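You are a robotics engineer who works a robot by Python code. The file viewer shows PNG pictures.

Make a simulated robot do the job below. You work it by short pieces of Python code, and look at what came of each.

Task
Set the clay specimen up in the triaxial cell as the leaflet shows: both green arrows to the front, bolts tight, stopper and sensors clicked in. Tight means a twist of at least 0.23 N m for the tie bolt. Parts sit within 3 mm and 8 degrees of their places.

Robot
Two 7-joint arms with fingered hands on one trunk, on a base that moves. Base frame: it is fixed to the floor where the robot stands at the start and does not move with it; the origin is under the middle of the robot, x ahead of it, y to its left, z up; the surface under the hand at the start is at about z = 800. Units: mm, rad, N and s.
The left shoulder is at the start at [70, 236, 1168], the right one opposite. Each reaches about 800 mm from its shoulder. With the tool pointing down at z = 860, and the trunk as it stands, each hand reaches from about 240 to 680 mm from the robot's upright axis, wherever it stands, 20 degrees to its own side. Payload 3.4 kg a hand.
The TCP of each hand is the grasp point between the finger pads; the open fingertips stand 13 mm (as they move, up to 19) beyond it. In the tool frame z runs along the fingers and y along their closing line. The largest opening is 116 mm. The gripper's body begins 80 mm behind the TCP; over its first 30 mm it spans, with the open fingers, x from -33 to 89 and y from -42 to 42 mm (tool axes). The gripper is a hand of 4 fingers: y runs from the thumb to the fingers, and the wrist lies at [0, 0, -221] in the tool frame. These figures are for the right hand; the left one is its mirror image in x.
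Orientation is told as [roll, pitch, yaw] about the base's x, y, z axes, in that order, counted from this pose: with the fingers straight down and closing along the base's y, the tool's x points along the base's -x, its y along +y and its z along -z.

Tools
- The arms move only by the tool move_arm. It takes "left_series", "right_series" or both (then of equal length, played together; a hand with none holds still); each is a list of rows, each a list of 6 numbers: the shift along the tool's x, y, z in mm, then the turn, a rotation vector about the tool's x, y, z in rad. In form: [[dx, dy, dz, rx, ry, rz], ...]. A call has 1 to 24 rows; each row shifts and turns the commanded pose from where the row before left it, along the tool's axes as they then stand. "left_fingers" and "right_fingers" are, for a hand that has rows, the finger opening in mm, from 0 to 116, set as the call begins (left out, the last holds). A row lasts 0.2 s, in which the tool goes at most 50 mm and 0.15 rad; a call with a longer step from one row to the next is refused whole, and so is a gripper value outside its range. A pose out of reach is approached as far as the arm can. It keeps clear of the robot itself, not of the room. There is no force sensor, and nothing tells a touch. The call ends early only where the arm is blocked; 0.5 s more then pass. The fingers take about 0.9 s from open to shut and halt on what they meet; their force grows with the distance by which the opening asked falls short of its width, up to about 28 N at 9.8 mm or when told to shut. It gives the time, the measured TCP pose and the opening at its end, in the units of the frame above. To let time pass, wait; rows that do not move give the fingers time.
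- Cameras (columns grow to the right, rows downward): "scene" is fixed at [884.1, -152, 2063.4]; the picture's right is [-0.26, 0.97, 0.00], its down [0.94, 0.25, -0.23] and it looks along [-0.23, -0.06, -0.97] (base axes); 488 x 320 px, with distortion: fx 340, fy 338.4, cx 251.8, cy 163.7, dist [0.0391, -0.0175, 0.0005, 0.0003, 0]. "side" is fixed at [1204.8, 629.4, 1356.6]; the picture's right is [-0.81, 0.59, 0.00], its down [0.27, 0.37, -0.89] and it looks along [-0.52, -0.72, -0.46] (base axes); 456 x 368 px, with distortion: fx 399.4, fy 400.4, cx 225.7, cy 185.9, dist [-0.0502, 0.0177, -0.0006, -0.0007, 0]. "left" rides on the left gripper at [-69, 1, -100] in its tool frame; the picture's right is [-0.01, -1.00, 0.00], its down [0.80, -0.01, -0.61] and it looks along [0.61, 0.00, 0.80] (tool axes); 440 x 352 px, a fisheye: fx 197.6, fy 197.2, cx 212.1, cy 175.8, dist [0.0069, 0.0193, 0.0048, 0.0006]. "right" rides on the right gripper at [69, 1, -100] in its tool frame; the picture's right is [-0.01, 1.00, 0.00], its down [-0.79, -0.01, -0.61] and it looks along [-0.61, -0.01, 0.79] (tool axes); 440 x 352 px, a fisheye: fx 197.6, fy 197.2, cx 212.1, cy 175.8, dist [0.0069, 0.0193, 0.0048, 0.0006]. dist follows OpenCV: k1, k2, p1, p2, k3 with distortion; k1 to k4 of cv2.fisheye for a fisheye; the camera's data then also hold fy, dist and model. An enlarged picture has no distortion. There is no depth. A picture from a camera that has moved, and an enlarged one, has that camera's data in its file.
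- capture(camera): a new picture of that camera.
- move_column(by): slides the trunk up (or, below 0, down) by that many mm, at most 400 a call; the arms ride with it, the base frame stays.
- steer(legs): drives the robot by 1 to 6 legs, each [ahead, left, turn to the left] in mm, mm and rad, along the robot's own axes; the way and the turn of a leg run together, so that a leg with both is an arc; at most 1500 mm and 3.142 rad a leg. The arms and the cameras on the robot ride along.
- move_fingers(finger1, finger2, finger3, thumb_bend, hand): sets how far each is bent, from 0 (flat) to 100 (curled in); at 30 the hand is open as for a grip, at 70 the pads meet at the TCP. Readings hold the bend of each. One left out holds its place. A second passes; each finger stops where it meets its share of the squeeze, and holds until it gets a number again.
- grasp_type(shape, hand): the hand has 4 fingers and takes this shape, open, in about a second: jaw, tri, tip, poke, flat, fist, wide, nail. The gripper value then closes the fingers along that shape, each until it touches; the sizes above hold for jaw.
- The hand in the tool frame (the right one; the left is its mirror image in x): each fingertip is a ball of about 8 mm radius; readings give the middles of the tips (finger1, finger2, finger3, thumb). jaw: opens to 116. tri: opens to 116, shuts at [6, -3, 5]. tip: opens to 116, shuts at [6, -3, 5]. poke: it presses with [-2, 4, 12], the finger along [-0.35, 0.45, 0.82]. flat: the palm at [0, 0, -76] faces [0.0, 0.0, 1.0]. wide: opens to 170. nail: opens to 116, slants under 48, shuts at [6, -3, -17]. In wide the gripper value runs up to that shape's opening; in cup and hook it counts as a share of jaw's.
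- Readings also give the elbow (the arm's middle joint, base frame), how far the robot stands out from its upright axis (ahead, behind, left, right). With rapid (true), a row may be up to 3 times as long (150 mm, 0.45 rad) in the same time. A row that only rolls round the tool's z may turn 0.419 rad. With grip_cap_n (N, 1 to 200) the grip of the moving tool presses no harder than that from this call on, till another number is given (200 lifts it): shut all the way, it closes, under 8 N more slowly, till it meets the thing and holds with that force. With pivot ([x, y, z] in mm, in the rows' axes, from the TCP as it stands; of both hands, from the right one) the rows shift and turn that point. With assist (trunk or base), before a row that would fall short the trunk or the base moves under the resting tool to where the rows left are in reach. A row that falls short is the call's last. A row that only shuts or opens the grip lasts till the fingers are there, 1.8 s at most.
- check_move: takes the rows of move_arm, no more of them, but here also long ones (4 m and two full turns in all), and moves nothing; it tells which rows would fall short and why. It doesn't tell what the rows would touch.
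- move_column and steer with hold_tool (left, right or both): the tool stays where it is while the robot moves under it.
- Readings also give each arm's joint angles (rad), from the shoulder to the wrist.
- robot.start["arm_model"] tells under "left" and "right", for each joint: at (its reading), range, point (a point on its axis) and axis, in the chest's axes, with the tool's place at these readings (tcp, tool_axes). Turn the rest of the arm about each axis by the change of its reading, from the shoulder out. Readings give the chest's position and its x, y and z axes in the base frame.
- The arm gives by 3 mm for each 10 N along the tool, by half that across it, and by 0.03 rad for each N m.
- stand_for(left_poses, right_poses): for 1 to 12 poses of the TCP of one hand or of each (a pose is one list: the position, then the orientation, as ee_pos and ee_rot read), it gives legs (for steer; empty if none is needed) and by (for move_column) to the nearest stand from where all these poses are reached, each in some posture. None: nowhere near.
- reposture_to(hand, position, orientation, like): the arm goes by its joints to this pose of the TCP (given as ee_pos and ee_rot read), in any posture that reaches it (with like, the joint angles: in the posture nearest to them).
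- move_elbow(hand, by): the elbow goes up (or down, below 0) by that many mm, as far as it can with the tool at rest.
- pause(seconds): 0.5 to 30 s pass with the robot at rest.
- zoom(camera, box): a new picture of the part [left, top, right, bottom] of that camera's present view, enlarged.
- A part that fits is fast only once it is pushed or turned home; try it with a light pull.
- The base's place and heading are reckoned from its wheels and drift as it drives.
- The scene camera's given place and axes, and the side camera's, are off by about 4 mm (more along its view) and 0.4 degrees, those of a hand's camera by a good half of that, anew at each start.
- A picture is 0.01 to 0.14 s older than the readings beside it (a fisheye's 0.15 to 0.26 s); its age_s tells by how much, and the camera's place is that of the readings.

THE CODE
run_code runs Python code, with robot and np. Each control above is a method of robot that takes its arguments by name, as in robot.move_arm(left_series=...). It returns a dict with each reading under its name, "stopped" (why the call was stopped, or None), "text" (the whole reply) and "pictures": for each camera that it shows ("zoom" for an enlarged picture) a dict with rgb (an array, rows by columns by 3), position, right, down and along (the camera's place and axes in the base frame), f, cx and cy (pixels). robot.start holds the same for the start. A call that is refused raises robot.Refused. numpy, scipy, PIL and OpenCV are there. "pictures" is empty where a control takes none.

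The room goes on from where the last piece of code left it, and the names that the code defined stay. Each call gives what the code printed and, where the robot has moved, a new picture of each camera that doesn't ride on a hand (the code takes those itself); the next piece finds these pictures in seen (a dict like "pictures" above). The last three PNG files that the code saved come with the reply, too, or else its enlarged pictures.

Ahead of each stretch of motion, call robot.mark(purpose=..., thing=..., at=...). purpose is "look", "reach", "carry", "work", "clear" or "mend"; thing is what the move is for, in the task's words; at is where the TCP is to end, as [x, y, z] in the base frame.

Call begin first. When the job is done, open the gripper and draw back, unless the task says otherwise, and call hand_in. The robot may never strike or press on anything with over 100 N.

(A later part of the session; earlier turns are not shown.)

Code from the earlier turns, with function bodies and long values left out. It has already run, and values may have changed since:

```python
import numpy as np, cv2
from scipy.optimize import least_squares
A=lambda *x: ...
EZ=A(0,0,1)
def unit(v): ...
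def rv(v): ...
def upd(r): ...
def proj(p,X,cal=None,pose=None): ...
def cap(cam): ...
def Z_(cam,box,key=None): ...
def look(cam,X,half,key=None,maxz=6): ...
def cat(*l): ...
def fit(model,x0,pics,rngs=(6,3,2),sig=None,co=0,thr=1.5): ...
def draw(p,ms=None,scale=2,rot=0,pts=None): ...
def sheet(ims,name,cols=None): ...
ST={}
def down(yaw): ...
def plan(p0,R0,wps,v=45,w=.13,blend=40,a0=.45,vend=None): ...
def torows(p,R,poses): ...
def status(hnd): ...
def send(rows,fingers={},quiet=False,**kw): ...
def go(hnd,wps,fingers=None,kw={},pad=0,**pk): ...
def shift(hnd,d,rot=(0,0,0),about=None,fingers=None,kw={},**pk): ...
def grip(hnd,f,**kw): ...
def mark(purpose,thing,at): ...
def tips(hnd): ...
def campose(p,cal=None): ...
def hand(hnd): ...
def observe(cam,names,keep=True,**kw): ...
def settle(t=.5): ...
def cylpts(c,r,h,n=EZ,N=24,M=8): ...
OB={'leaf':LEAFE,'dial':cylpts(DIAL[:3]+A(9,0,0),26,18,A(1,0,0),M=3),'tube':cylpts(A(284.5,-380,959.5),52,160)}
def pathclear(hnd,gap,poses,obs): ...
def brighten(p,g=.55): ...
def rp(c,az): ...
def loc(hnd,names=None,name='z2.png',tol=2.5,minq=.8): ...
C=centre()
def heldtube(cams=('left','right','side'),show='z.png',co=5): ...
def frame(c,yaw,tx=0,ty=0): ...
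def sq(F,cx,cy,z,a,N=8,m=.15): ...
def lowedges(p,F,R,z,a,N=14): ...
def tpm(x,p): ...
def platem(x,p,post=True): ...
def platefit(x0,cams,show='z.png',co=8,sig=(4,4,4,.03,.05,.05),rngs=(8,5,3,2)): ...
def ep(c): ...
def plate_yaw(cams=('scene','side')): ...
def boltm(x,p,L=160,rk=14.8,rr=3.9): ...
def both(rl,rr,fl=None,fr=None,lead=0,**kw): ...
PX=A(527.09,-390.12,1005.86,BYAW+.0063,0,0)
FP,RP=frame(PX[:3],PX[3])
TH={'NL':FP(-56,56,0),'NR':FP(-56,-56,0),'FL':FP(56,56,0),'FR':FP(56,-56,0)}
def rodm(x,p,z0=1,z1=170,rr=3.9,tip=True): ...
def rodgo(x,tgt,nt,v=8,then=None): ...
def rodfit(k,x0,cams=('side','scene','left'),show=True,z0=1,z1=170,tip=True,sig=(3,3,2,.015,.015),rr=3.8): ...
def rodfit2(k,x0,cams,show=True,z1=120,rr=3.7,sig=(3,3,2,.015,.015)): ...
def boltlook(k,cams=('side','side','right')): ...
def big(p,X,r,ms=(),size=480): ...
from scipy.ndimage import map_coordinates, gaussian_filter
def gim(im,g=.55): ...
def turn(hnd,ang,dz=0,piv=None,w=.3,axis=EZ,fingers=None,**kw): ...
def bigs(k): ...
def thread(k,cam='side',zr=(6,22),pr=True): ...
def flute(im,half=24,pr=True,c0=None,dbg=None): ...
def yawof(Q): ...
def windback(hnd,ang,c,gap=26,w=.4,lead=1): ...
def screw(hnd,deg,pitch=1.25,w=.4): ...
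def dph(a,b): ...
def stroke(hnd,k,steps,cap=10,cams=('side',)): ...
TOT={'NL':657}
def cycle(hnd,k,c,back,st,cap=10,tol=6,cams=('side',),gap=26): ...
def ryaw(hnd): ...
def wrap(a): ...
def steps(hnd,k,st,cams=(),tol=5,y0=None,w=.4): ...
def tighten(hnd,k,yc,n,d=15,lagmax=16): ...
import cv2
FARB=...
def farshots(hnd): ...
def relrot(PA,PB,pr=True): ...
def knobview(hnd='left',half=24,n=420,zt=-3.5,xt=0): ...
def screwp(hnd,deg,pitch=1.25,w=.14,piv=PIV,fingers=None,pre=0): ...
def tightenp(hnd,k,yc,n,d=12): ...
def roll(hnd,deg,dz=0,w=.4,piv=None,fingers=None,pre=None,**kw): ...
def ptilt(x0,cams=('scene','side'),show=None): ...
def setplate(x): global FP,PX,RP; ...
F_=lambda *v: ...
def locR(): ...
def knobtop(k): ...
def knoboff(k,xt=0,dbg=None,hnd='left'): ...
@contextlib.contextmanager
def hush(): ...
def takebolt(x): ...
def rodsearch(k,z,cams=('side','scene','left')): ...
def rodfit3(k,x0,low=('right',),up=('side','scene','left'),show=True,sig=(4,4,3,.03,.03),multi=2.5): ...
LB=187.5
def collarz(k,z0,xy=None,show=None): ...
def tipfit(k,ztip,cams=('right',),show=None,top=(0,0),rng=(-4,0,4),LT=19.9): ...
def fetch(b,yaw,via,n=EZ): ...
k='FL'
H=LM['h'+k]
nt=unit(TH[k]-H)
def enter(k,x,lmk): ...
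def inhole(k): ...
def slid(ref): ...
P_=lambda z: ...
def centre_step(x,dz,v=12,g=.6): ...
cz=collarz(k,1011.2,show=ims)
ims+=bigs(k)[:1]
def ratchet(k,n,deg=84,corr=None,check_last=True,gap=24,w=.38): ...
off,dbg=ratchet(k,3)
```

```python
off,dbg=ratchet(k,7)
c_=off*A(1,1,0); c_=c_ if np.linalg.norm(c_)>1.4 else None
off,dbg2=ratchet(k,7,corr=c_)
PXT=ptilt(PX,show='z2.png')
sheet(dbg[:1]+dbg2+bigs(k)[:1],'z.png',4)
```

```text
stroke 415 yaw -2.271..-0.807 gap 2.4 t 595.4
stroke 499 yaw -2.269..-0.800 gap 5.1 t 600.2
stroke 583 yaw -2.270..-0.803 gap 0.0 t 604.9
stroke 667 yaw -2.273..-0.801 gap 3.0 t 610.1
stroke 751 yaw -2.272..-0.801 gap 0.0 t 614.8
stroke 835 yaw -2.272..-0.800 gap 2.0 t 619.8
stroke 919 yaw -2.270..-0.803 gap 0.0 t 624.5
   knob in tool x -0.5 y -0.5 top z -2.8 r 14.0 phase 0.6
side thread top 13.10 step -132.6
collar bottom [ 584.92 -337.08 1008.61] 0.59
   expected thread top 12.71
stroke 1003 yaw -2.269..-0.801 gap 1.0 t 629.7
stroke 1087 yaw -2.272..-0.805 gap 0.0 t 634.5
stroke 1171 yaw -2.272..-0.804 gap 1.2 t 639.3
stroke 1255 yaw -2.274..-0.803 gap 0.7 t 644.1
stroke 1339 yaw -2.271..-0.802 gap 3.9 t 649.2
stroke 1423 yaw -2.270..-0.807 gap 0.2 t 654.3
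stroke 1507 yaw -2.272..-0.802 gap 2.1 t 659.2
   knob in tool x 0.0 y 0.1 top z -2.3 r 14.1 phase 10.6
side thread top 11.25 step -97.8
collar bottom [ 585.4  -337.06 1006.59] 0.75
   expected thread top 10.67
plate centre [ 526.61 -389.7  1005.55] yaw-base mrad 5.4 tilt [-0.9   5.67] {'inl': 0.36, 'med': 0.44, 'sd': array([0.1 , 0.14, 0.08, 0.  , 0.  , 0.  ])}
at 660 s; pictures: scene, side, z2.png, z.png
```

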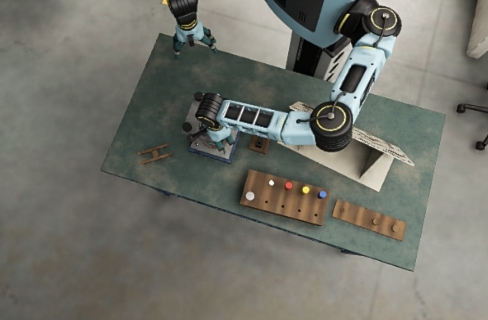

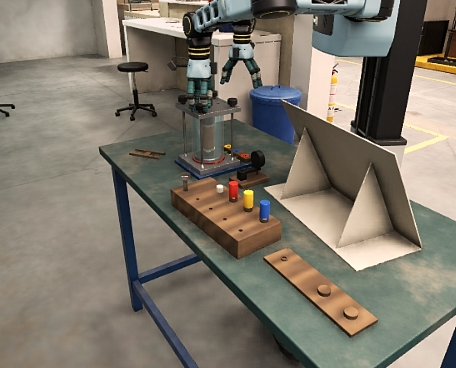

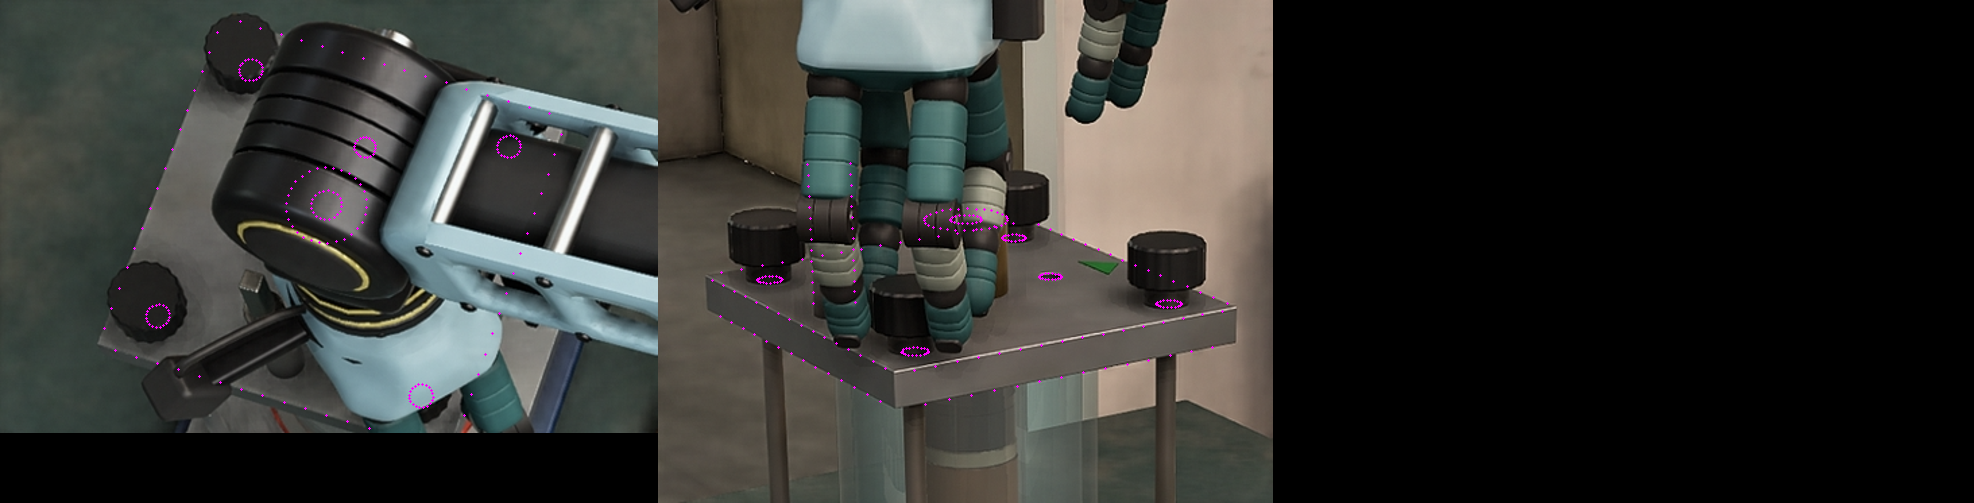

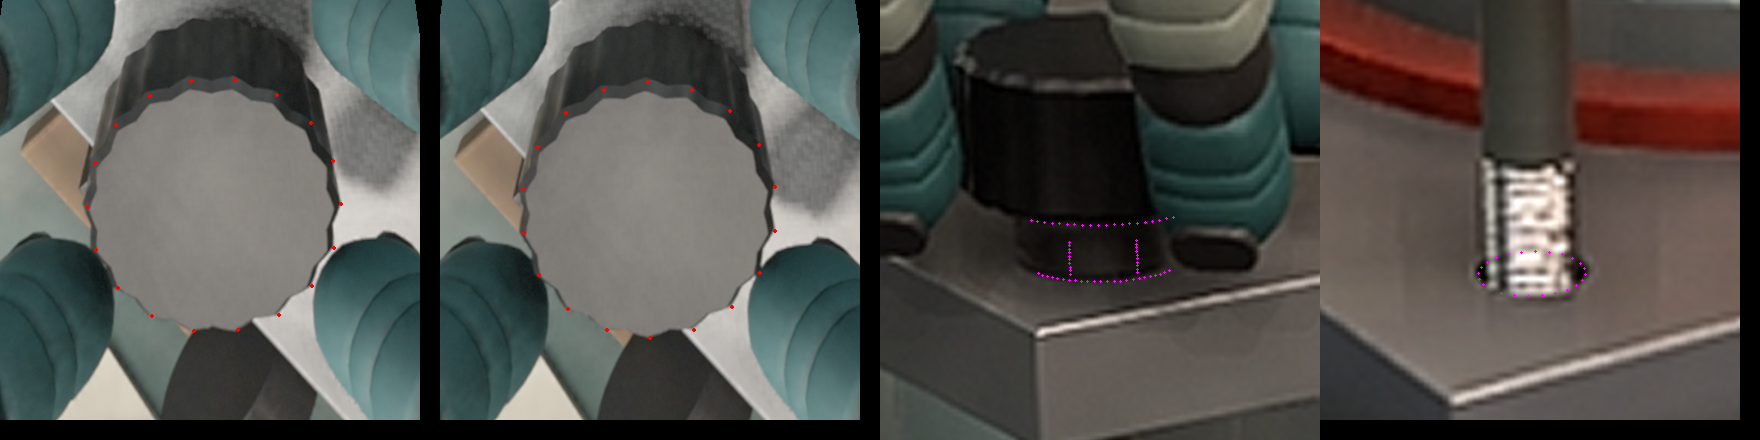

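```python
TOT[k]=1340
def lagsteps(k,st,y0,w=.3,tol=5,pitch=1.25):
    dbg=[]
    with hush(): ph=flute(knobview(),dbg=dbg)
    y=y0; sl=False
    for d in st:
        with hush(): roll('left',d,dz=pitch*d/360,w=w)
        y1=ryaw('left'); settle(); y-=np.radians(d); TOT[k]+=d
        with hush(): p2=flute(knobview(),dbg=dbg)
        s=(p2-ph+3)%20-3; ph=p2; lag=(wrap(y1-y)*1e3,wrap(ryaw('left')-y)*1e3); e,Q=hand('left')
        print('  turned',d,'total',TOT[k],'slip mod 20 %.1f'%s,'lag %.0f %.0f'%lag,'tips y',((tips('left')-e)@Q)[:,1].round(1))
        if s>tol or np.mean(lag)>8: sl=True; break
    return sl,dbg,y
def release(gap=24):
    FA=farshots('left')
    with hush(): grip('left',gap)
    settle(); w_=relrot(FA,farshots('left')); print('  twist that was held: %.2f N m'%(-w_[2]/30)); return -w_[2]/30
def hold(f=1.5):
    ya=ryaw('left')
    with hush(): grip('left',f,grip_cap_n=200)
    yb=ryaw('left'); settle(); e,Q=hand('left'); print('  grip gap',ST['left_finger_gap'],'tips y',((tips('left')-e)@Q)[:,1].round(1)); return np.mean([ya,yb,ryaw('left')])
y0=hold(); sl,dbg,y=lagsteps(k,[84],y0,tol=20); thread(k)
with hush(): roll('left',-84,fingers=24,pre=[[0]*6],w=.38)
y0=hold(); sl,dbg2,y=lagsteps(k,[50,34],y0); thread(k)
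sheet(dbg+dbg2,'z.png',4)
```

```text
grip gap 4.0 tips y [ 6.1  4.6 -5.9 -4.2]
  turned 84 total 1424 slip mod 20 0.2 lag 4 4 tips y [ 6.1  4.6 -5.9 -2.5]
side thread top 11.15 step -138.5
  grip gap 5.8 tips y [ 4.7  5.6 -6.3 -5.7]
  turned 50 total 1474 slip mod 20 1.3 lag -2 -4 tips y [ 4.7  4.4 -6.3 -4.7]
  turned 34 total 1508 slip mod 20 0.7 lag -9 -9 tips y [ 4.7  4.4 -6.3 -4.7]
side thread top 10.70 step -112.8
at 672 s; pictures: scene, side, z.png
```

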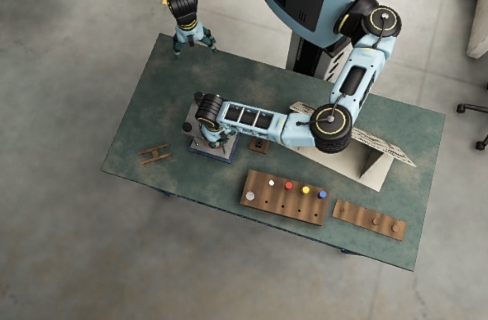

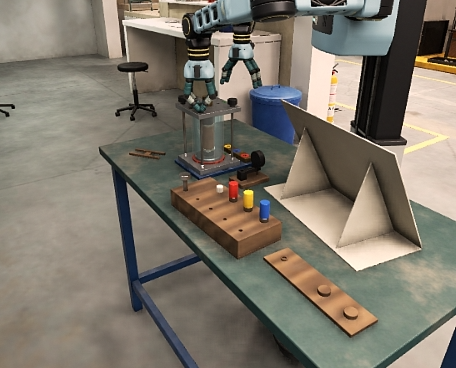

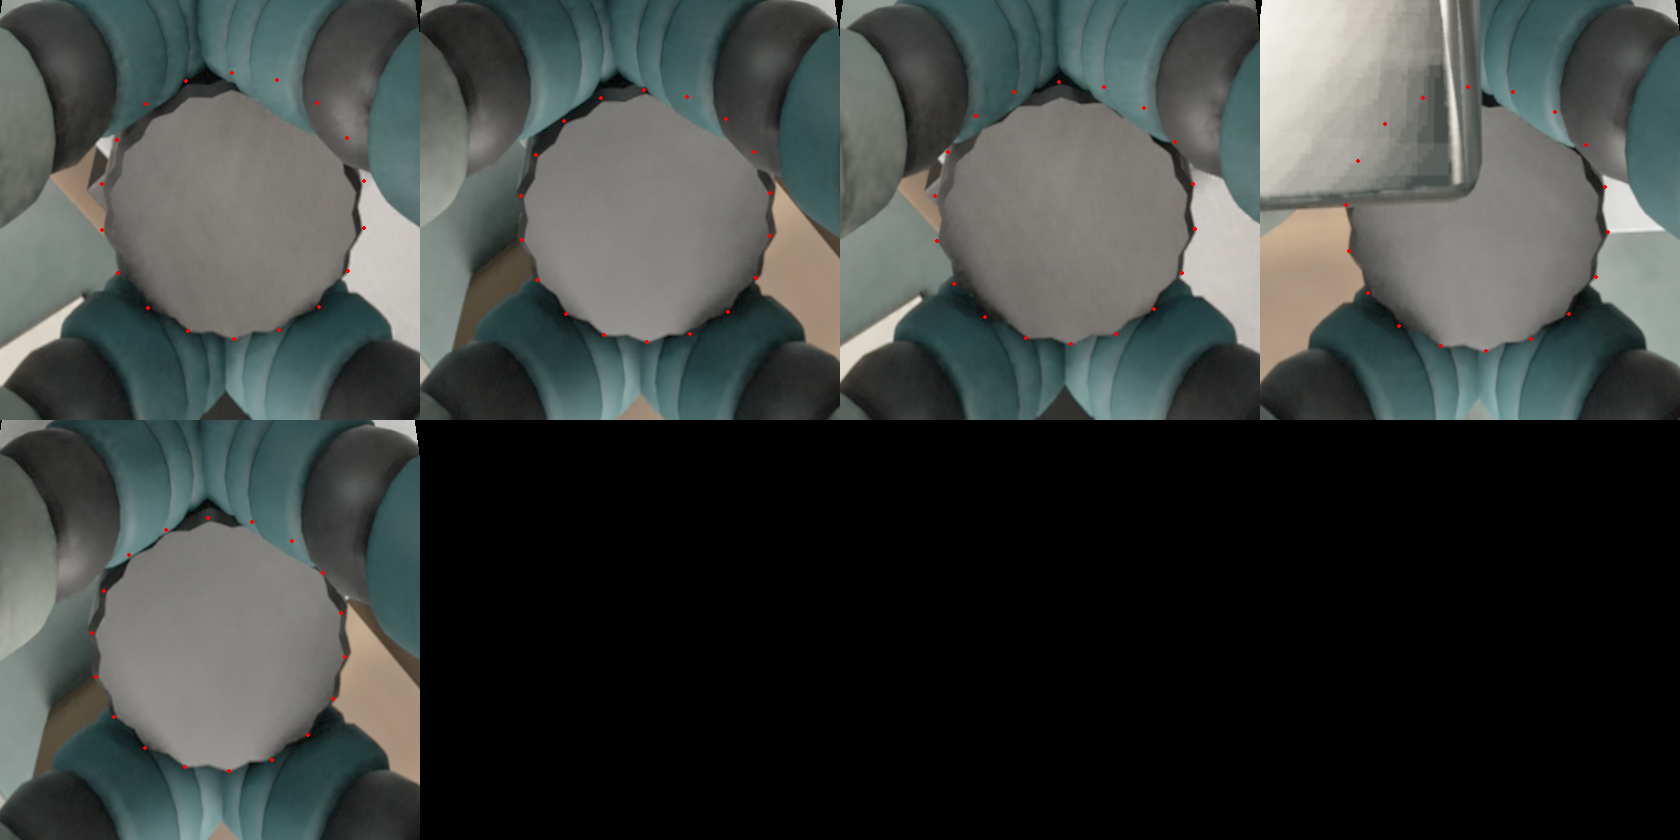

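```python
def level():
    """side-view fit of the plate's edges"""
    p=look('side',A(*C[:2],1010),85)
    def m(x,p):
        F,R=frame(x[:3],x[3],x[4],x[5]); return cat(sq(F,0,0,0,74.95,16,.05),*lowedges(p,F,R,-13.4,74.95))
    x,i=fit(m,A(*PX[:4],0,0),[p],co=0,sig=(.05,.05,2,.01,.03,.03),rngs=(4,3,2,2)); print('  plate z %.2f tilt'%x[2],(x[4:]*1e3).round(1),i['inl']); return x
level()
for j in range(2):
    with hush(): roll('left',-84,fingers=24,pre=[[0]*6],w=.38)
    y0=hold(); sl,dbg,y=lagsteps(k,[34,50],y0); thread(k); level()
    if sl: break
sheet(dbg,'z.png',4)
```

```text
plate z 1005.75 tilt [ 1.4 -5.1] 0.75
  grip gap 1.2 tips y [ 7.7  5.3 -5.6 -3. ]
  turned 34 total 1542 slip mod 20 1.1 lag 2 4 tips y [ 7.7  4.1 -5.6 -3. ]
  turned 50 total 1592 slip mod 20 10.8 lag 4 4 tips y [ 7.6  1.2 -7.1 -0.3]
side thread top 10.65 step -112.0
  plate z 1005.81 tilt [ 2.7 -2.9] 0.76
at 680 s; pictures: scene, side, z.png
```

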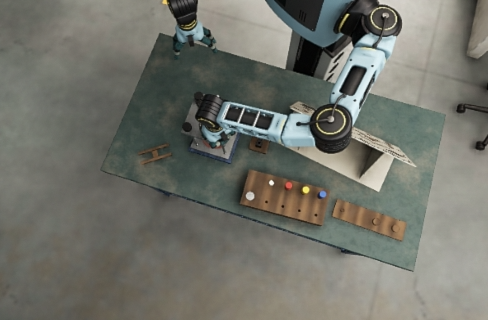

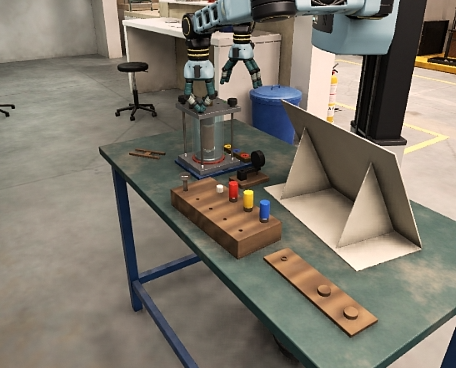

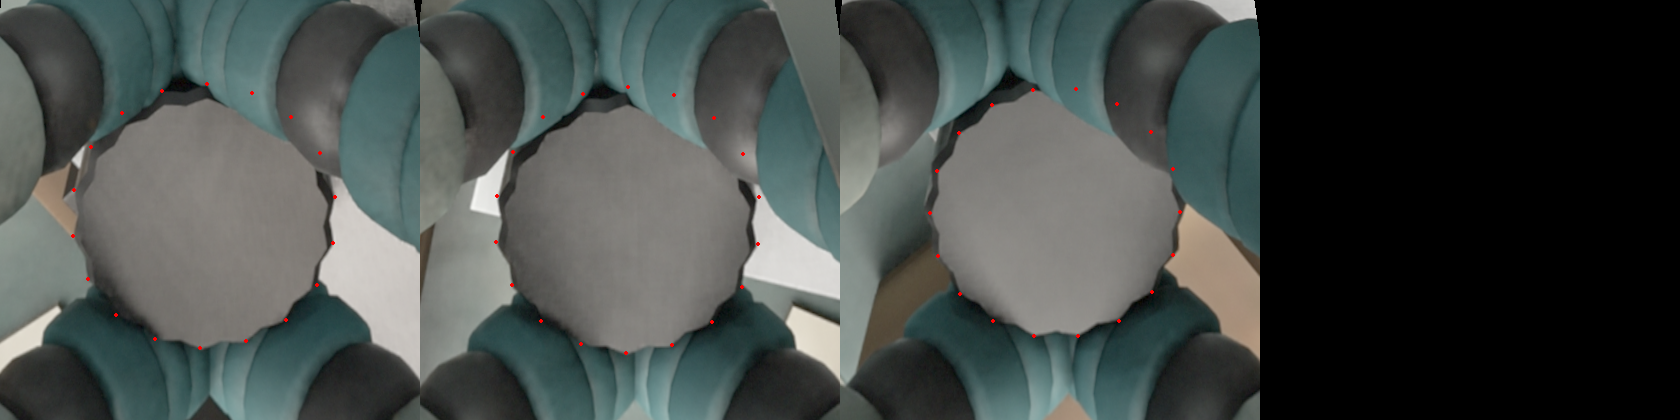

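```python
T=release()
dbg=[]; off,ph=knoboff(k,dbg=dbg); WP={}; WP[k]=(ph+np.degrees(ryaw('left')))%20; print('world phase',WP)
sheet(dbg+[draw(p,[],scale=1) for p in farshots('left')[:3]],'z.png',4)
```

```text
hand turned (mrad, base axes) [ 2.05  0.74 -5.23] n 127 med res 0.50
  twist that was held: 0.17 N m
   knob in tool x 0.0 y 0.2 top z -4.7 r 13.6 phase 2.0
world phase {'FL': np.float64(11.926348578066694)}
at 681 s; pictures: scene, side, z.png
```

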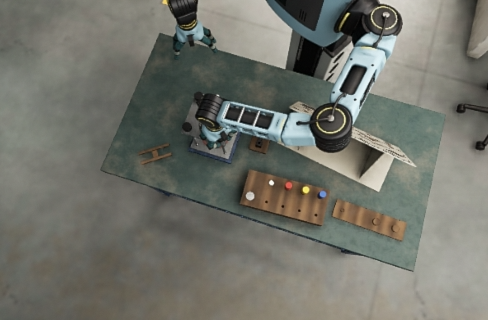

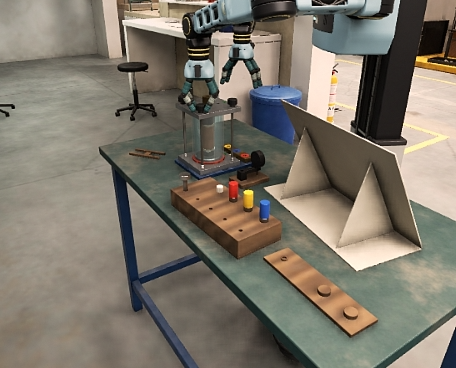

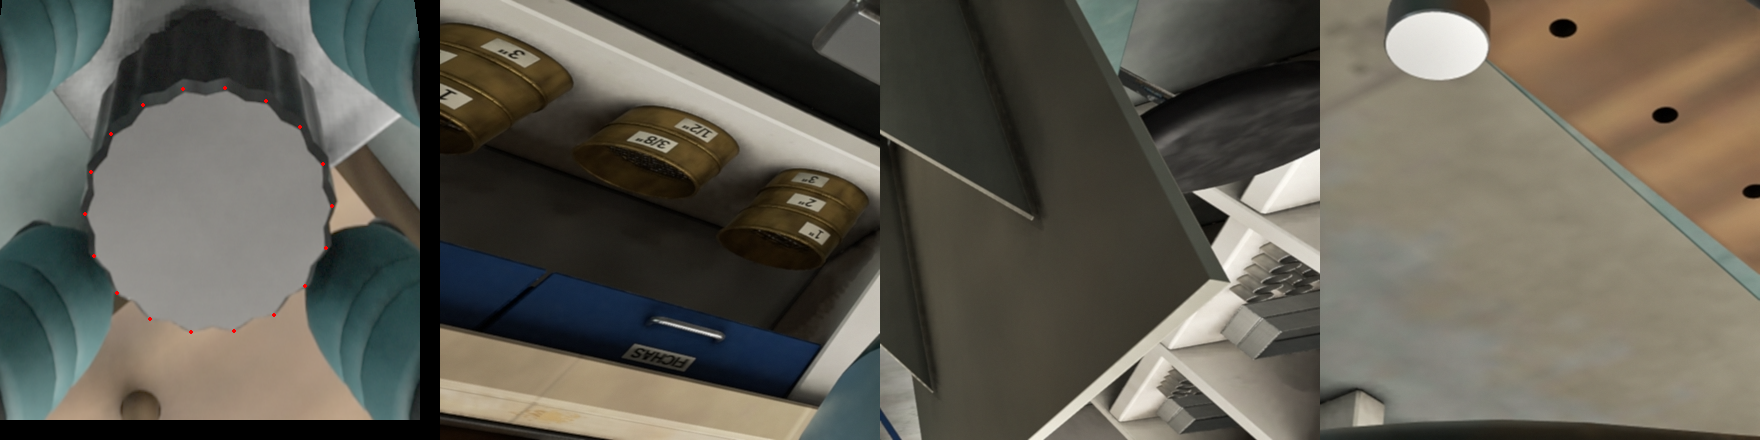

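```python
def boxat(hnd,X,r=28):
    p=cap(hnd); u,v=np.ravel(proj(p,X)); u=np.clip(u,r+1,439-r); v=np.clip(v,r+1,351-r); return [int(u-r),int(v-r),int(u+r),int(v+r)]
def shots(hnd,spec): return [(Z_(hnd,b),z) for b,z in spec]
def wspec(hnd,k):
    sp=[(b,None) for b in FARB[hnd]]; p=cap(hnd)
    for X in [FP(0,0,28)]+[TH[j]+EZ*23.5 for j in TH]:
        u,v=np.ravel(proj(p,X))
        if 45<u<390 and 15<v<175 and np.hypot(u-212,v-176)<205: sp.append((boxat(hnd,X,30),X))
    return sp
def relpose(hnd,SA,SB,about,pr=True):
    ra=[];rb=[];dist=[];c0=campose(SA[0][0])[1]; grp=[]
    for gi,((a,X),(b,_)) in enumerate(zip(SA,SB)):
        ga,gb=[cv2.GaussianBlur(cv2.cvtColor(np.asarray(p['rgb']).astype(np.uint8),cv2.COLOR_RGB2GRAY),(0,0),1.2) for p in(a,b)]
        if X is not None: ga,gb=[(255*(g/255.)**.6).astype(np.uint8) for g in(ga,gb)]
        gb=np.clip(gb.astype(float)*np.median(ga)/np.median(gb),0,255).astype(np.uint8)
        c=cv2.goodFeaturesToTrack(ga,50,.02,12,blockSize=9)
        if c is None: continue
        d,s,_=cv2.calcOpticalFlowPyrLK(ga,gb,c,None,winSize=(31,31),maxLevel=3); c2,s2,_=cv2.calcOpticalFlowPyrLK(gb,ga,d,None,winSize=(31,31),maxLevel=3)
        ok=(s.ravel()>0)&(np.linalg.norm((c2-c)[:,0],axis=1)<.4); Rm=np.c_[a['right'],a['down'],a['along']]
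        for u,v in zip(c[ok,0],d[ok,0]):
            w_=a['rgb'][max(int(u[1])-14,0):int(u[1])+15,max(int(u[0])-14,0):int(u[0])+15].astype(float)
            if ((w_[...,1]>w_[...,0]*1.45)&(w_[...,2]>w_[...,0]*1.45)&(abs(w_[...,1]-w_[...,2])<20)).mean()>.05: continue
            r1=unit(Rm@A((u[0]-a['cx'])/a['f'],(u[1]-a['cy'])/a['f'],1)); r2=unit(Rm@A((v[0]-a['cx'])/a['f'],(v[1]-a['cy'])/a['f'],1))
            if X is None:
                t=(800-c0[2])/r1[2] if r1[2]<-.05 else 1e9; P=c0+r1*t
                D=t if (250<P[0]<800 and -650<P[1]<450) else min(2200,(0-c0[2])/r1[2] if r1[2]<-.05 else 2200)
            else:
                D=(X[2]-c0[2])/r1[2]
                if np.linalg.norm(c0+r1*D-X)>18: continue
            ra.append(r1); rb.append(r2); dist.append(D); grp.append(X is not None)
    ra,rb,dist,grp=map(np.array,(ra,rb,dist,grp)); P=c0+ra*dist[:,None]
    def fun(x):
        R=rv(x[:3]*1e-3); c=about+x[3:]+R@(c0-about); d=P-c; d/=np.linalg.norm(d,axis=1)[:,None]; return ((rb@R.T-d)*1e3).ravel()
    x=least_squares(fun,np.zeros(6),loss='soft_l1',f_scale=.5).x; r=least_squares(fun,x,loss='cauchy',f_scale=.5); x=r.x; e=np.linalg.norm(r.fun.reshape(-1,3),axis=1)
    if pr: print('  turn mrad',x[:3].round(2),'shift mm',x[3:].round(2),'far',(~grp).sum(),'%.2f'%np.median(e[~grp]),'near',grp.sum(),'%.2f'%(np.median(e[grp]) if grp.any() else -1))
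    return x
def twist(hnd,x,K):
    """clockwise twist the hand gave the knob, from the spring-back x of the TCP"""
    e,Q=hand(hnd); Fh=x[3:]*A(1/.15,1/.15,0); M=x[2]/30
    tau=-(M+np.cross((e-K)*1e-3,Fh)[2]); print('  wrist %.2f N m, side force'%-M,(Fh@Q)[:2].round(1),'N (tool), on the knob %.2f N m'%tau); return tau
e,Q=hand('left'); KT=A(585.8,-337.9,1029.4)
yw=-1.05; e1=KT+down(yw)[:,0]*19-EZ*3.4
ps=plan(e,Q,[(e+Q[:,0]*8,down(-2.1)),(e1,down(yw))],v=6,w=.14,blend=3); print(pathclear('left',38,ps,{n_:OB[n_] for n_ in('post','bush')}),len(ps))
send({'left':[[0]*6]+list(torows(e,Q,ps))},{'left':38}); settle()
TOT[k]=1545; dbg=[]; off,ph=knoboff(k,xt=-19,dbg=dbg); print('world phase',(ph+np.degrees(ryaw('left')))%20)
sheet(dbg+[draw(cap('left'),[],scale=1.2)],'z.png',3)
```

```text
{'post': (10.4, [-73.0, 0.0, -104.0]), 'bush': (14.2, [-19.0, -48.0, -24.0])} 11
left p [ 576.42 -322.31 1025.5 ] rpy [    3.    -2. -1052.] gap 37.1 elb [ 590.  -27. 1330.] q [ 1.65  0.52 -1.88  1.7  -1.54  1.29 -0.9 ] leaf 200 chestz 1319.8 t 684.7 
   knob in tool x -18.5 y 0.2 top z -4.0 r 14.1 phase 11.5
world phase 10.832079119136182
at 685 s; pictures: scene, side, z.png
```

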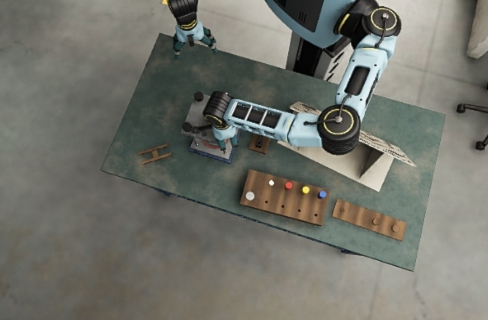

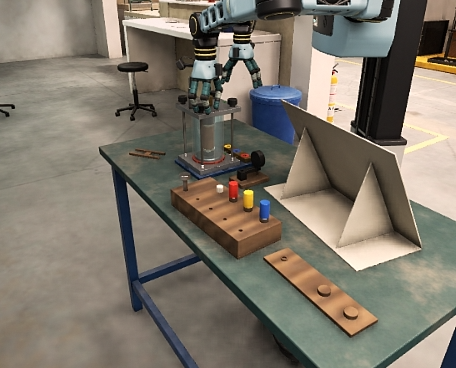

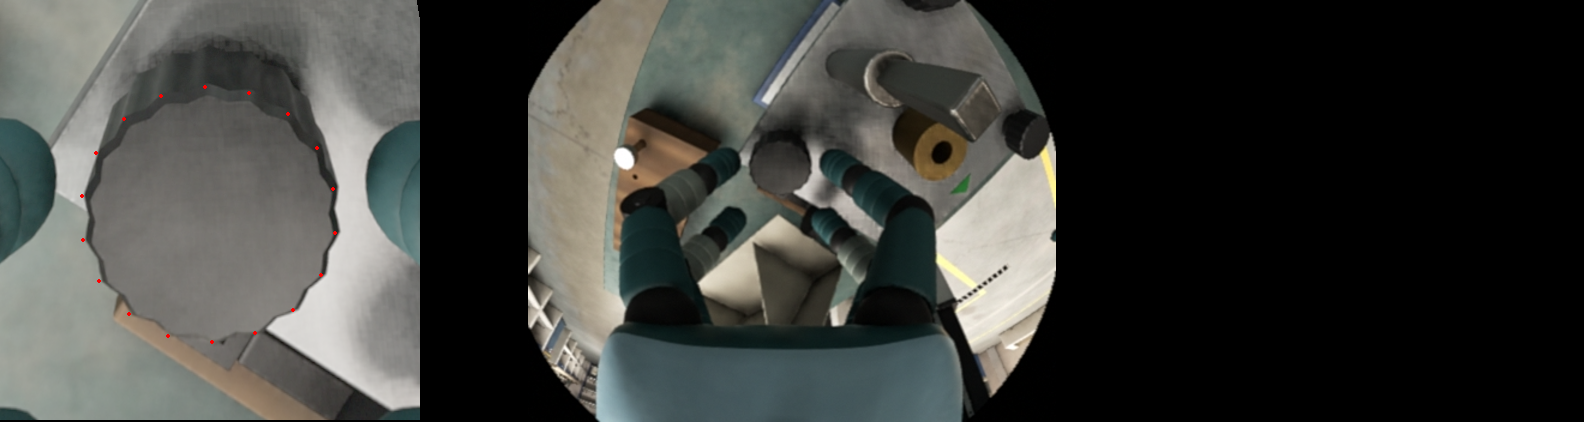

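```python
def kview(dbg=None):
    with hush(): return flute(knobview(xt=-19),dbg=dbg)
def tipsT():
    e,Q=hand('left'); return ((tips('left')-e)@Q).round(1).tolist()
upd(robot.move_fingers(finger1=80,thumb_bend=80,hand='left')); print(tipsT(),ST['left_bend'],ST['left_finger_gap']); settle()
dbg=[]; ph0=kview(dbg); y0=ryaw('left')
roll('left',16,piv=[-18.7,.1,4.5],w=.1)
sp=wspec('left',k); S1=shots('left',sp); ph1=kview(dbg); t1=ST['time_s']
settle(); S2=shots('left',sp); e,Q=hand('left'); print('relaxation in the next 0.5 s'); relpose('left',S1,S2,e)
print('slip',(ph1-ph0+2)%20-2,tipsT())
sheet(dbg+[draw(p,[],scale=.9) for p,_ in S1],'z.png',4)
```

```text
[[-18.8, 24.0, 5.2], [18.7, 26.9, 5.7], [19.7, -26.6, 5.1], [-18.8, -15.2, 5.3]] [59.0, 57.0, 57.0, 65.0] 24.0
left p [ 575.71 -320.92 1025.5 ] rpy [    0.     6. -1326.] gap 24.0 elb [ 588.  -29. 1335.] q [ 1.63  0.52 -1.89  1.68 -1.55  1.28 -1.19] leaf 203 chestz 1327.4 t 688.2 
relaxation in the next 0.5 s
  turn mrad [ 1.14 -0.02 -3.2 ] shift mm [-0.1   0.03 -0.13] far 139 0.08 near 41 0.60
slip 9.783612486242848 [[-18.7, 24.6, 4.5], [18.7, 26.9, 5.7], [19.7, -26.6, 5.1], [-19.8, -14.9, 4.5]]
at 689 s; pictures: scene, side, z.png
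```

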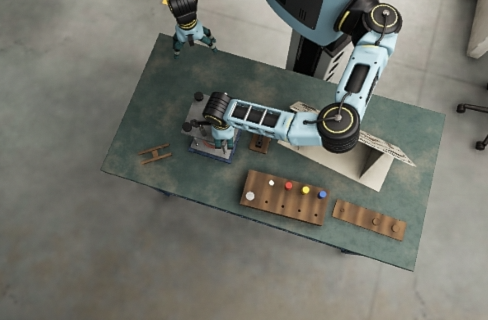

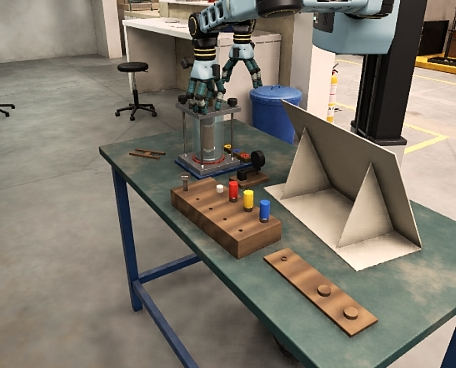

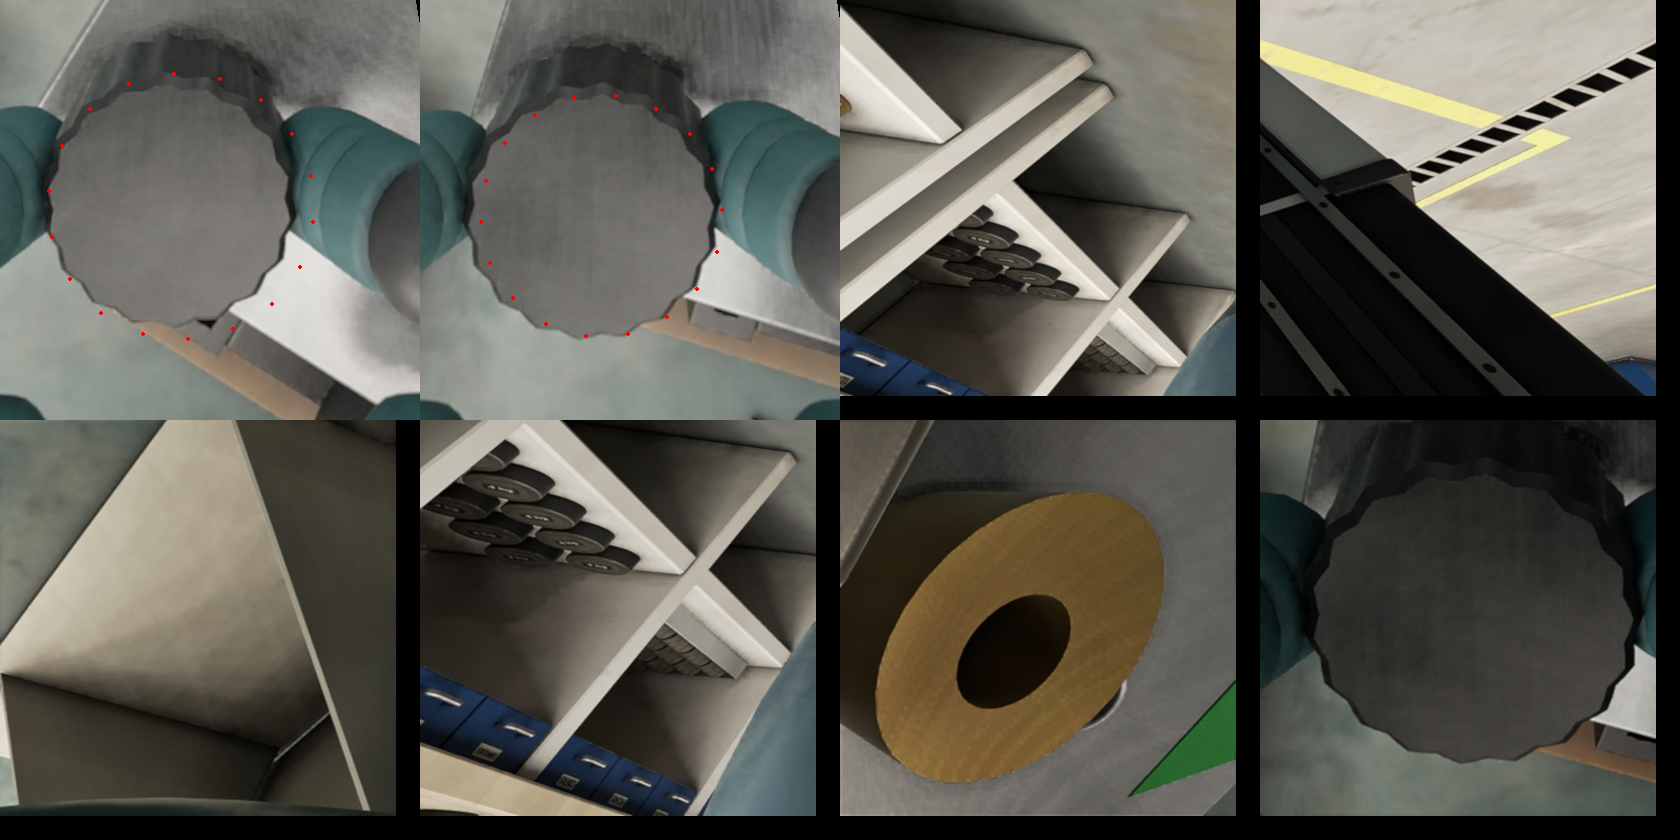

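```python
e,Q=hand('left')
grip('left',38); settle(); S3=shots('left',sp); x=relpose('left',S2,S3,e); twist('left',x,KT)
dbg=[]; off,ph=knoboff(k,xt=-19,dbg=dbg); print('world phase',(ph+np.degrees(ryaw('left')))%20,'before 10.8'); print(tipsT(),ST['left_shape'])
level()
o=observe('scene',['pr','pb'],keep=False,name='o.png'); loc('right',['py','pb','pr'],name='o.png')
sheet(dbg+bigs('FL')[:1]+bigs('FR')[:1]+bigs('NL')[:1],'z.png',4)
```

```text
left p [ 580.61 -320.39 1025.3 ] rpy [   -1.     5. -1325.] gap 32.3 elb [ 591.  -26. 1333.] q [ 1.63  0.52 -1.89  1.68 -1.55  1.28 -1.2 ] leaf 204 chestz 1326.6 t 689.4 
  turn mrad [-3.67 -3.05  1.09] shift mm [4.56 2.03 1.28] far 133 0.15 near 24 0.77
  wrist -0.04 N m, side force [ 5.7 32.8] N (tool), on the knob 0.59 N m
   knob in tool x -20.2 y -0.2 top z -3.3 r 14.2 phase 3.6
world phase 7.356317515826731 before 10.8
[[-18.9, 28.7, 4.4], [19.0, 27.8, 4.9], [19.4, -28.0, 5.2], [-18.1, -28.1, 5.7]] tri
  plate z 1006.02 tilt [ 2.5 -2.5] 0.64
right located by ['py', 'pb', 'pr']
right p [ 303.64 -505.83 1027.07] rpy [ -0.  -5. 440.] gap 115.7 elb [  48. -663. 1302.] q [ 1.41  1.19 -1.71  2.38 -1.83  1.42  1.79] leaf 368 chestz 1326.6 t 689.9
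at 690 s; pictures: scene, side, o.png, z.png
```

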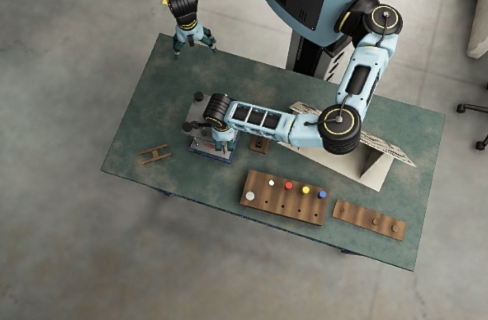

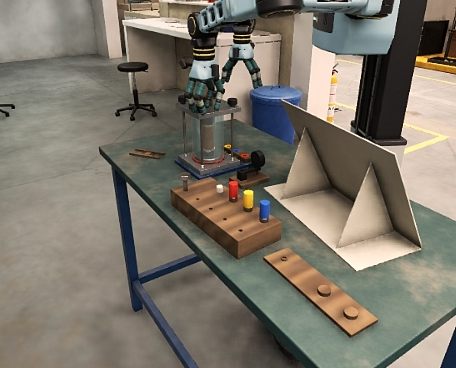

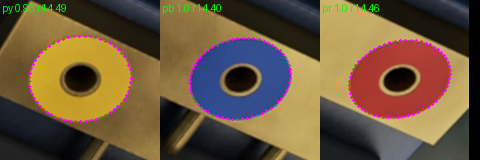

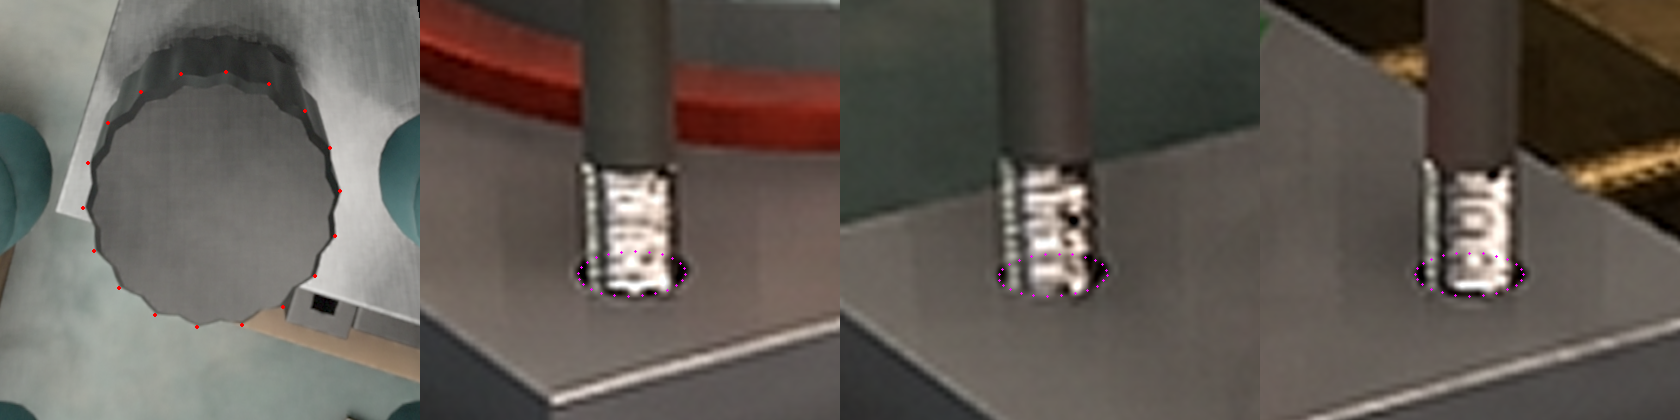

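```python
print(y0, -1.052, (y0+1.052)*1e3)
print(robot.start['text'][:3000] if 'text' in robot.start else robot.start.keys())
```

```text
-1.07 -1.052 -18.000000000000014
time_s: 0.0
left_ee_pos: [473.5, -26.6, 1192.7]
left_ee_rot: [0.0, 0.003, -0.001]
left_finger_gap: 115.7
left_shape: jaw
left_bend: [30.0, 30.0, 30.0, 30.0]
left_fingertips: [[-19.1, 65.5, 5.0], [19.3, 65.8, 5.3], [19.5, -65.8, 4.6], [-19.7, -66.2, 5.0]]
left_joint angles: [1.993, -0.014, -1.332, 0.967, -1.332, 1.988, -0.489]
left_elbow: [317.2, 203.9, 1287.6]
right_ee_pos: [310.7, -268.8, 1185.5]
right_ee_rot: [0.0, 0.001, 0.0]
right_finger_gap: 115.8
right_shape: jaw
right_bend: [30.0, 30.0, 30.0, 30.0]
right_fingertips: [[19.5, 66.5, 4.8], [-19.5, 66.5, 4.9], [-17.9, -65.5, 5.2], [19.3, -66.5, 4.5]]
right_joint angles: [0.267, 2.424, 0.286, 2.093, -0.564, 1.583, 2.108]
right_elbow: [39.4, -411.0, 1378.5]
trunk travel left (down, up): [-675.0, 265.0]
robot x, y, heading: [-1.4, 2.4, 0.003]
stands out: [568.0, 263.0, 292.0, 487.0]
chest position: [3.2, -1.7, 1167.9]
chest axes: [[1.0, 0.0, -0.0021], [0.0, 1.0, 0.0012], [0.0021, -0.0012, 1.0]]
at 690 s; pictures: none, as the robot has not moved
```

```python
TIGHT={'FL':.59}
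KTS={'FL':A(585.8,-337.9,1029.4),'NR':A(467.8,-443.4,1029.4),'NL':A(474.1,-332.2,1029.4),'FR':A(579.5,-450.0,1029.4)}
for j in KTS: OB['k'+j]=cylpts(KTS[j],14.5,16,M=4)
def toknob(k,yw,via,gap=38):
    e,Q=hand('left'); e1=KTS[k]+down(yw)[:,0]*19-EZ*3.4
    wps=[*via,(e1+EZ*32,down(yw)),(e1,down(yw))]
    fine=plan(e,Q,wps,v=5,w=.05,blend=14); cl=pathclear('left',gap,fine,{n_:OB[n_] for n_ in('post','bush','kFL','kFR','kNL','kNR')}); print({a:b[0] for a,b in cl.items()})
    assert min(v[0] for v in cl.values())>2.5
    mark('reach','tie bolt',e1)
    wps[-1]=(e1+EZ*19,down(yw))
    go('left',wps,fingers=gap,v=28,blend=14); settle()
    dbg=[]; off,ph=knoboff(k,xt=-19,dbg=dbg)
    assert np.linalg.norm(off[:2])<3.2
    e,Q=hand('left'); dz=e[2]-e1[2]
    send({'left':[[*(off[:2]*.7),dz*.2,0,0,0],[*(off[:2]*.3),dz*.35,0,0,0],[0,0,dz*.3,0,0,0],[0,0,dz*.15,0,0,0]]}); settle()
    off,ph=knoboff(k,xt=-19,dbg=dbg); WP[k]=(ph+np.degrees(ryaw('left')))%20; print('world phase %.1f'%WP[k]); return off,dbg
e,Q=hand('left'); k='NR'; TOT[k]=1545
off,dbg=toknob(k,.9,[(e+EZ*42,None),(A(530,-325,1072),down(-.7)),(A(470,-385,1068),down(.3))])
sheet(dbg,'z.png')
```

```text
{'post': 15.1, 'bush': 22.3, 'kFL': 2.8, 'kFR': 56.3, 'kNL': 26.6, 'kNR': 4.5}
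left p [ 453.97 -458.79 1045.5 ] rpy [  0.  -5. 897.] gap 38.2 elb [ 525. -169. 1338.] q [ 1.66 -0.06 -1.84  1.33 -1.42  1.32  1.24] leaf 206 chestz 1322.5 t 694.6 
   knob in tool x -20.8 y -1.2 top z 16.2 r 14.5 phase 6.8
left p [ 455.36 -457.88 1024.7 ] rpy [ -2.  -3. 895.] gap 38.2 elb [ 525. -169. 1328.] q [ 1.62 -0.06 -1.87  1.32 -1.45  1.29  1.23] leaf 200 chestz 1322.5 t 696.4 
   knob in tool x -18.1 y 0.7 top z -3.7 r 14.5 phase 6.8
world phase 17.8
at 697 s; pictures: scene, side, z.png
```

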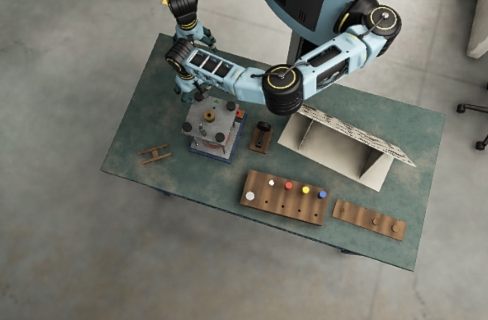

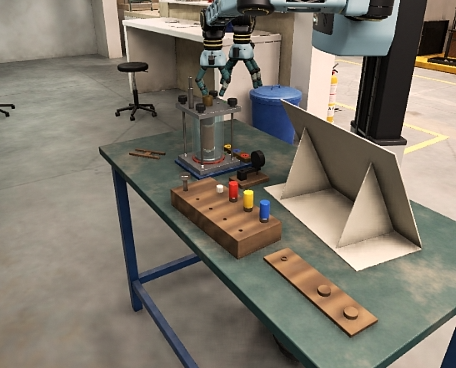

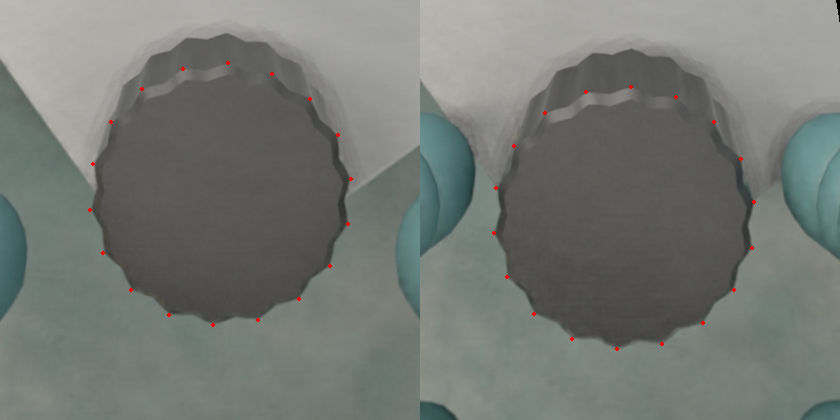

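```python
def knobview(hnd='left',half=24,n=420,zt=-3.5,xt=0,yt=0):
    e,Q=hand(hnd); c=e+Q@A(xt,yt,zt); p=look(hnd,c,26)
    g=np.linspace(-half,half,n); X,Y=np.meshgrid(g,g)
    P=c+np.outer(X.ravel(),Q[:,1])*(-1 if hnd=='left' else 1)+np.outer(Y.ravel(),Q[:,0])*(1 if hnd=='left' else -1)
    uv=proj(p,P); return np.stack([map_coordinates(p['rgb'][...,j].astype(float),[uv[:,1],uv[:,0]],order=1).reshape(n,n) for j in range(3)],-1)
def kview(dbg=None):
    t=tipsT(); 
    with hush(): return flute(knobview(xt=-19,yt=(t[0][1]+t[3][1])/2),dbg=dbg)
def pinch(k,off,thumb=63.5):
    e,Q=hand('left'); sp=wspec('left',k); S0=shots('left',sp)
    upd(robot.move_fingers(finger1=80,thumb_bend=thumb,hand='left')); settle(); print(tipsT(),ST['left_bend'])
    x=relpose('left',shots('left',sp),S0,e); print('  side force',(x[3:]@Q/.15)[:2].round(1))
def turnstop(k,off,n,d=14):
    dbg=[]; ph=kview(dbg); ns=0
    for j in range(n):
        with hush(): r=roll('left',d,dz=0.05,piv=[-19+off[0],off[1],4.5],w=.12)
        assert not r['stopped']; settle(); p2=kview(dbg); s=(p2-ph+2.5)%20-2.5; ph=p2; ns+=s
        print('  step',j+1,'slip %.1f of %d'%(s,d),'yaw %.3f'%ryaw('left'),[t[1] for t in tipsT()])
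        if ns>10: return True,dbg
    return False,dbg
def letgo(k,dbg):
    e,Q=hand('left'); sp=wspec('left',k); S2=shots('left',sp)
    with hush(): grip('left',38)
    settle(); x=relpose('left',S2,shots('left',sp),e); TIGHT[k]=twist('left',x,KTS[k])
    off,ph=knoboff(k,xt=-19,dbg=dbg); wp=(ph+np.degrees(ryaw('left')))%20; print('  world phase %.1f, before %.1f'%(wp,WP[k])); WP[k]=wp; return off
mark('work','tie bolt',hand('left')[0])
pinch(k,off); ok,dbg=turnstop(k,off,7); level()
sheet(dbg[-4:],'z.png',4)
```

```text
[[-18.4, 20.4, 4.6], [18.8, 27.1, 4.6], [19.4, -28.0, 5.2], [-18.4, -18.2, 4.5]] [61.0, 57.0, 56.0, 63.0]
  turn mrad [0.36 0.42 1.88] shift mm [-0.86  0.62 -0.13] far 119 0.17 near 22 0.45
  side force [0.4 7. ]
  step 1 slip 4.2 of 14 yaw 0.645 [20.4, 27.1, -28.0, -18.2]
  step 2 slip 5.5 of 14 yaw 0.399 [20.1, 27.1, -28.0, -20.0]
  step 3 slip 3.1 of 14 yaw 0.164 [20.1, 27.1, -28.0, -19.1]
  plate z 1005.89 tilt [ 1.7 -2.9] 0.72
at 704 s; pictures: scene, side, z.png
```

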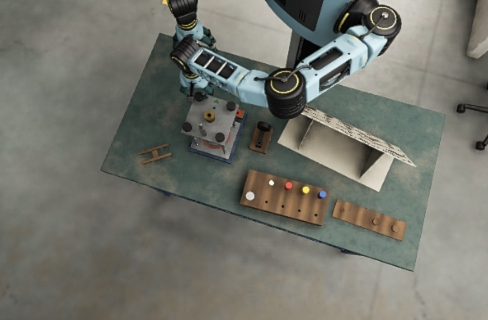

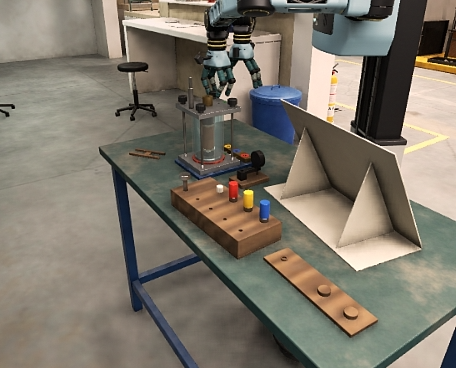

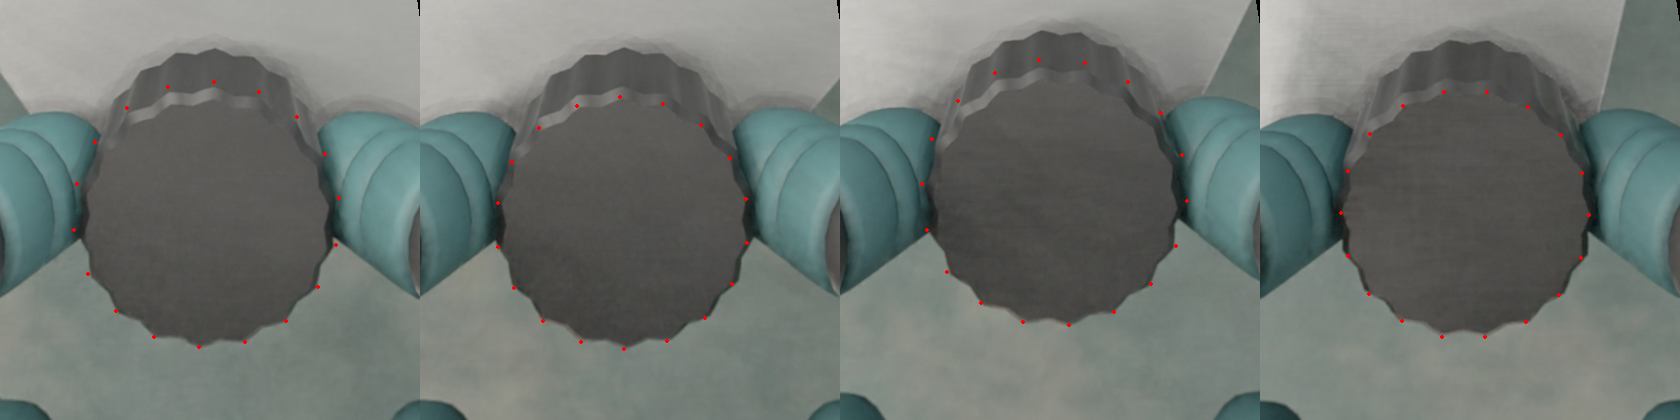

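```python
import inspect
print(k,off); status('left')
```

```text
NR [ 0.9   0.7  -0.69]
left p [ 449.34 -447.6  1025.07] rpy [ -3.   3. 170.] gap 24.7 elb [ 531. -162. 1326.] q [ 1.61 -0.02 -1.85  1.4  -1.48  1.29  0.55] leaf 199 chestz 1322.0 t 704.0
at 704 s; pictures: none, as the robot has not moved
```

```python
mark('work','tie bolt',hand('left')[0])
print(ryaw('left'), ST['left_bend'], tipsT())
ok,dbg=turnstop(k,off,2)
sheet(dbg,'a.png',3)
```

```text
0.164 [62.0, 57.0, 56.0, 63.0] [[-19.3, 20.1, 4.1], [18.8, 27.1, 4.6], [19.4, -28.0, 5.2], [-19.2, -19.1, 5.3]]
  step 1 slip -0.9 of 14 yaw -0.086 [19.9, 27.1, -28.0, -20.4]
  step 2 slip 4.8 of 14 yaw -0.326 [19.9, 27.1, -28.0, -20.1]
at 708 s; pictures: scene, side, a.png
```

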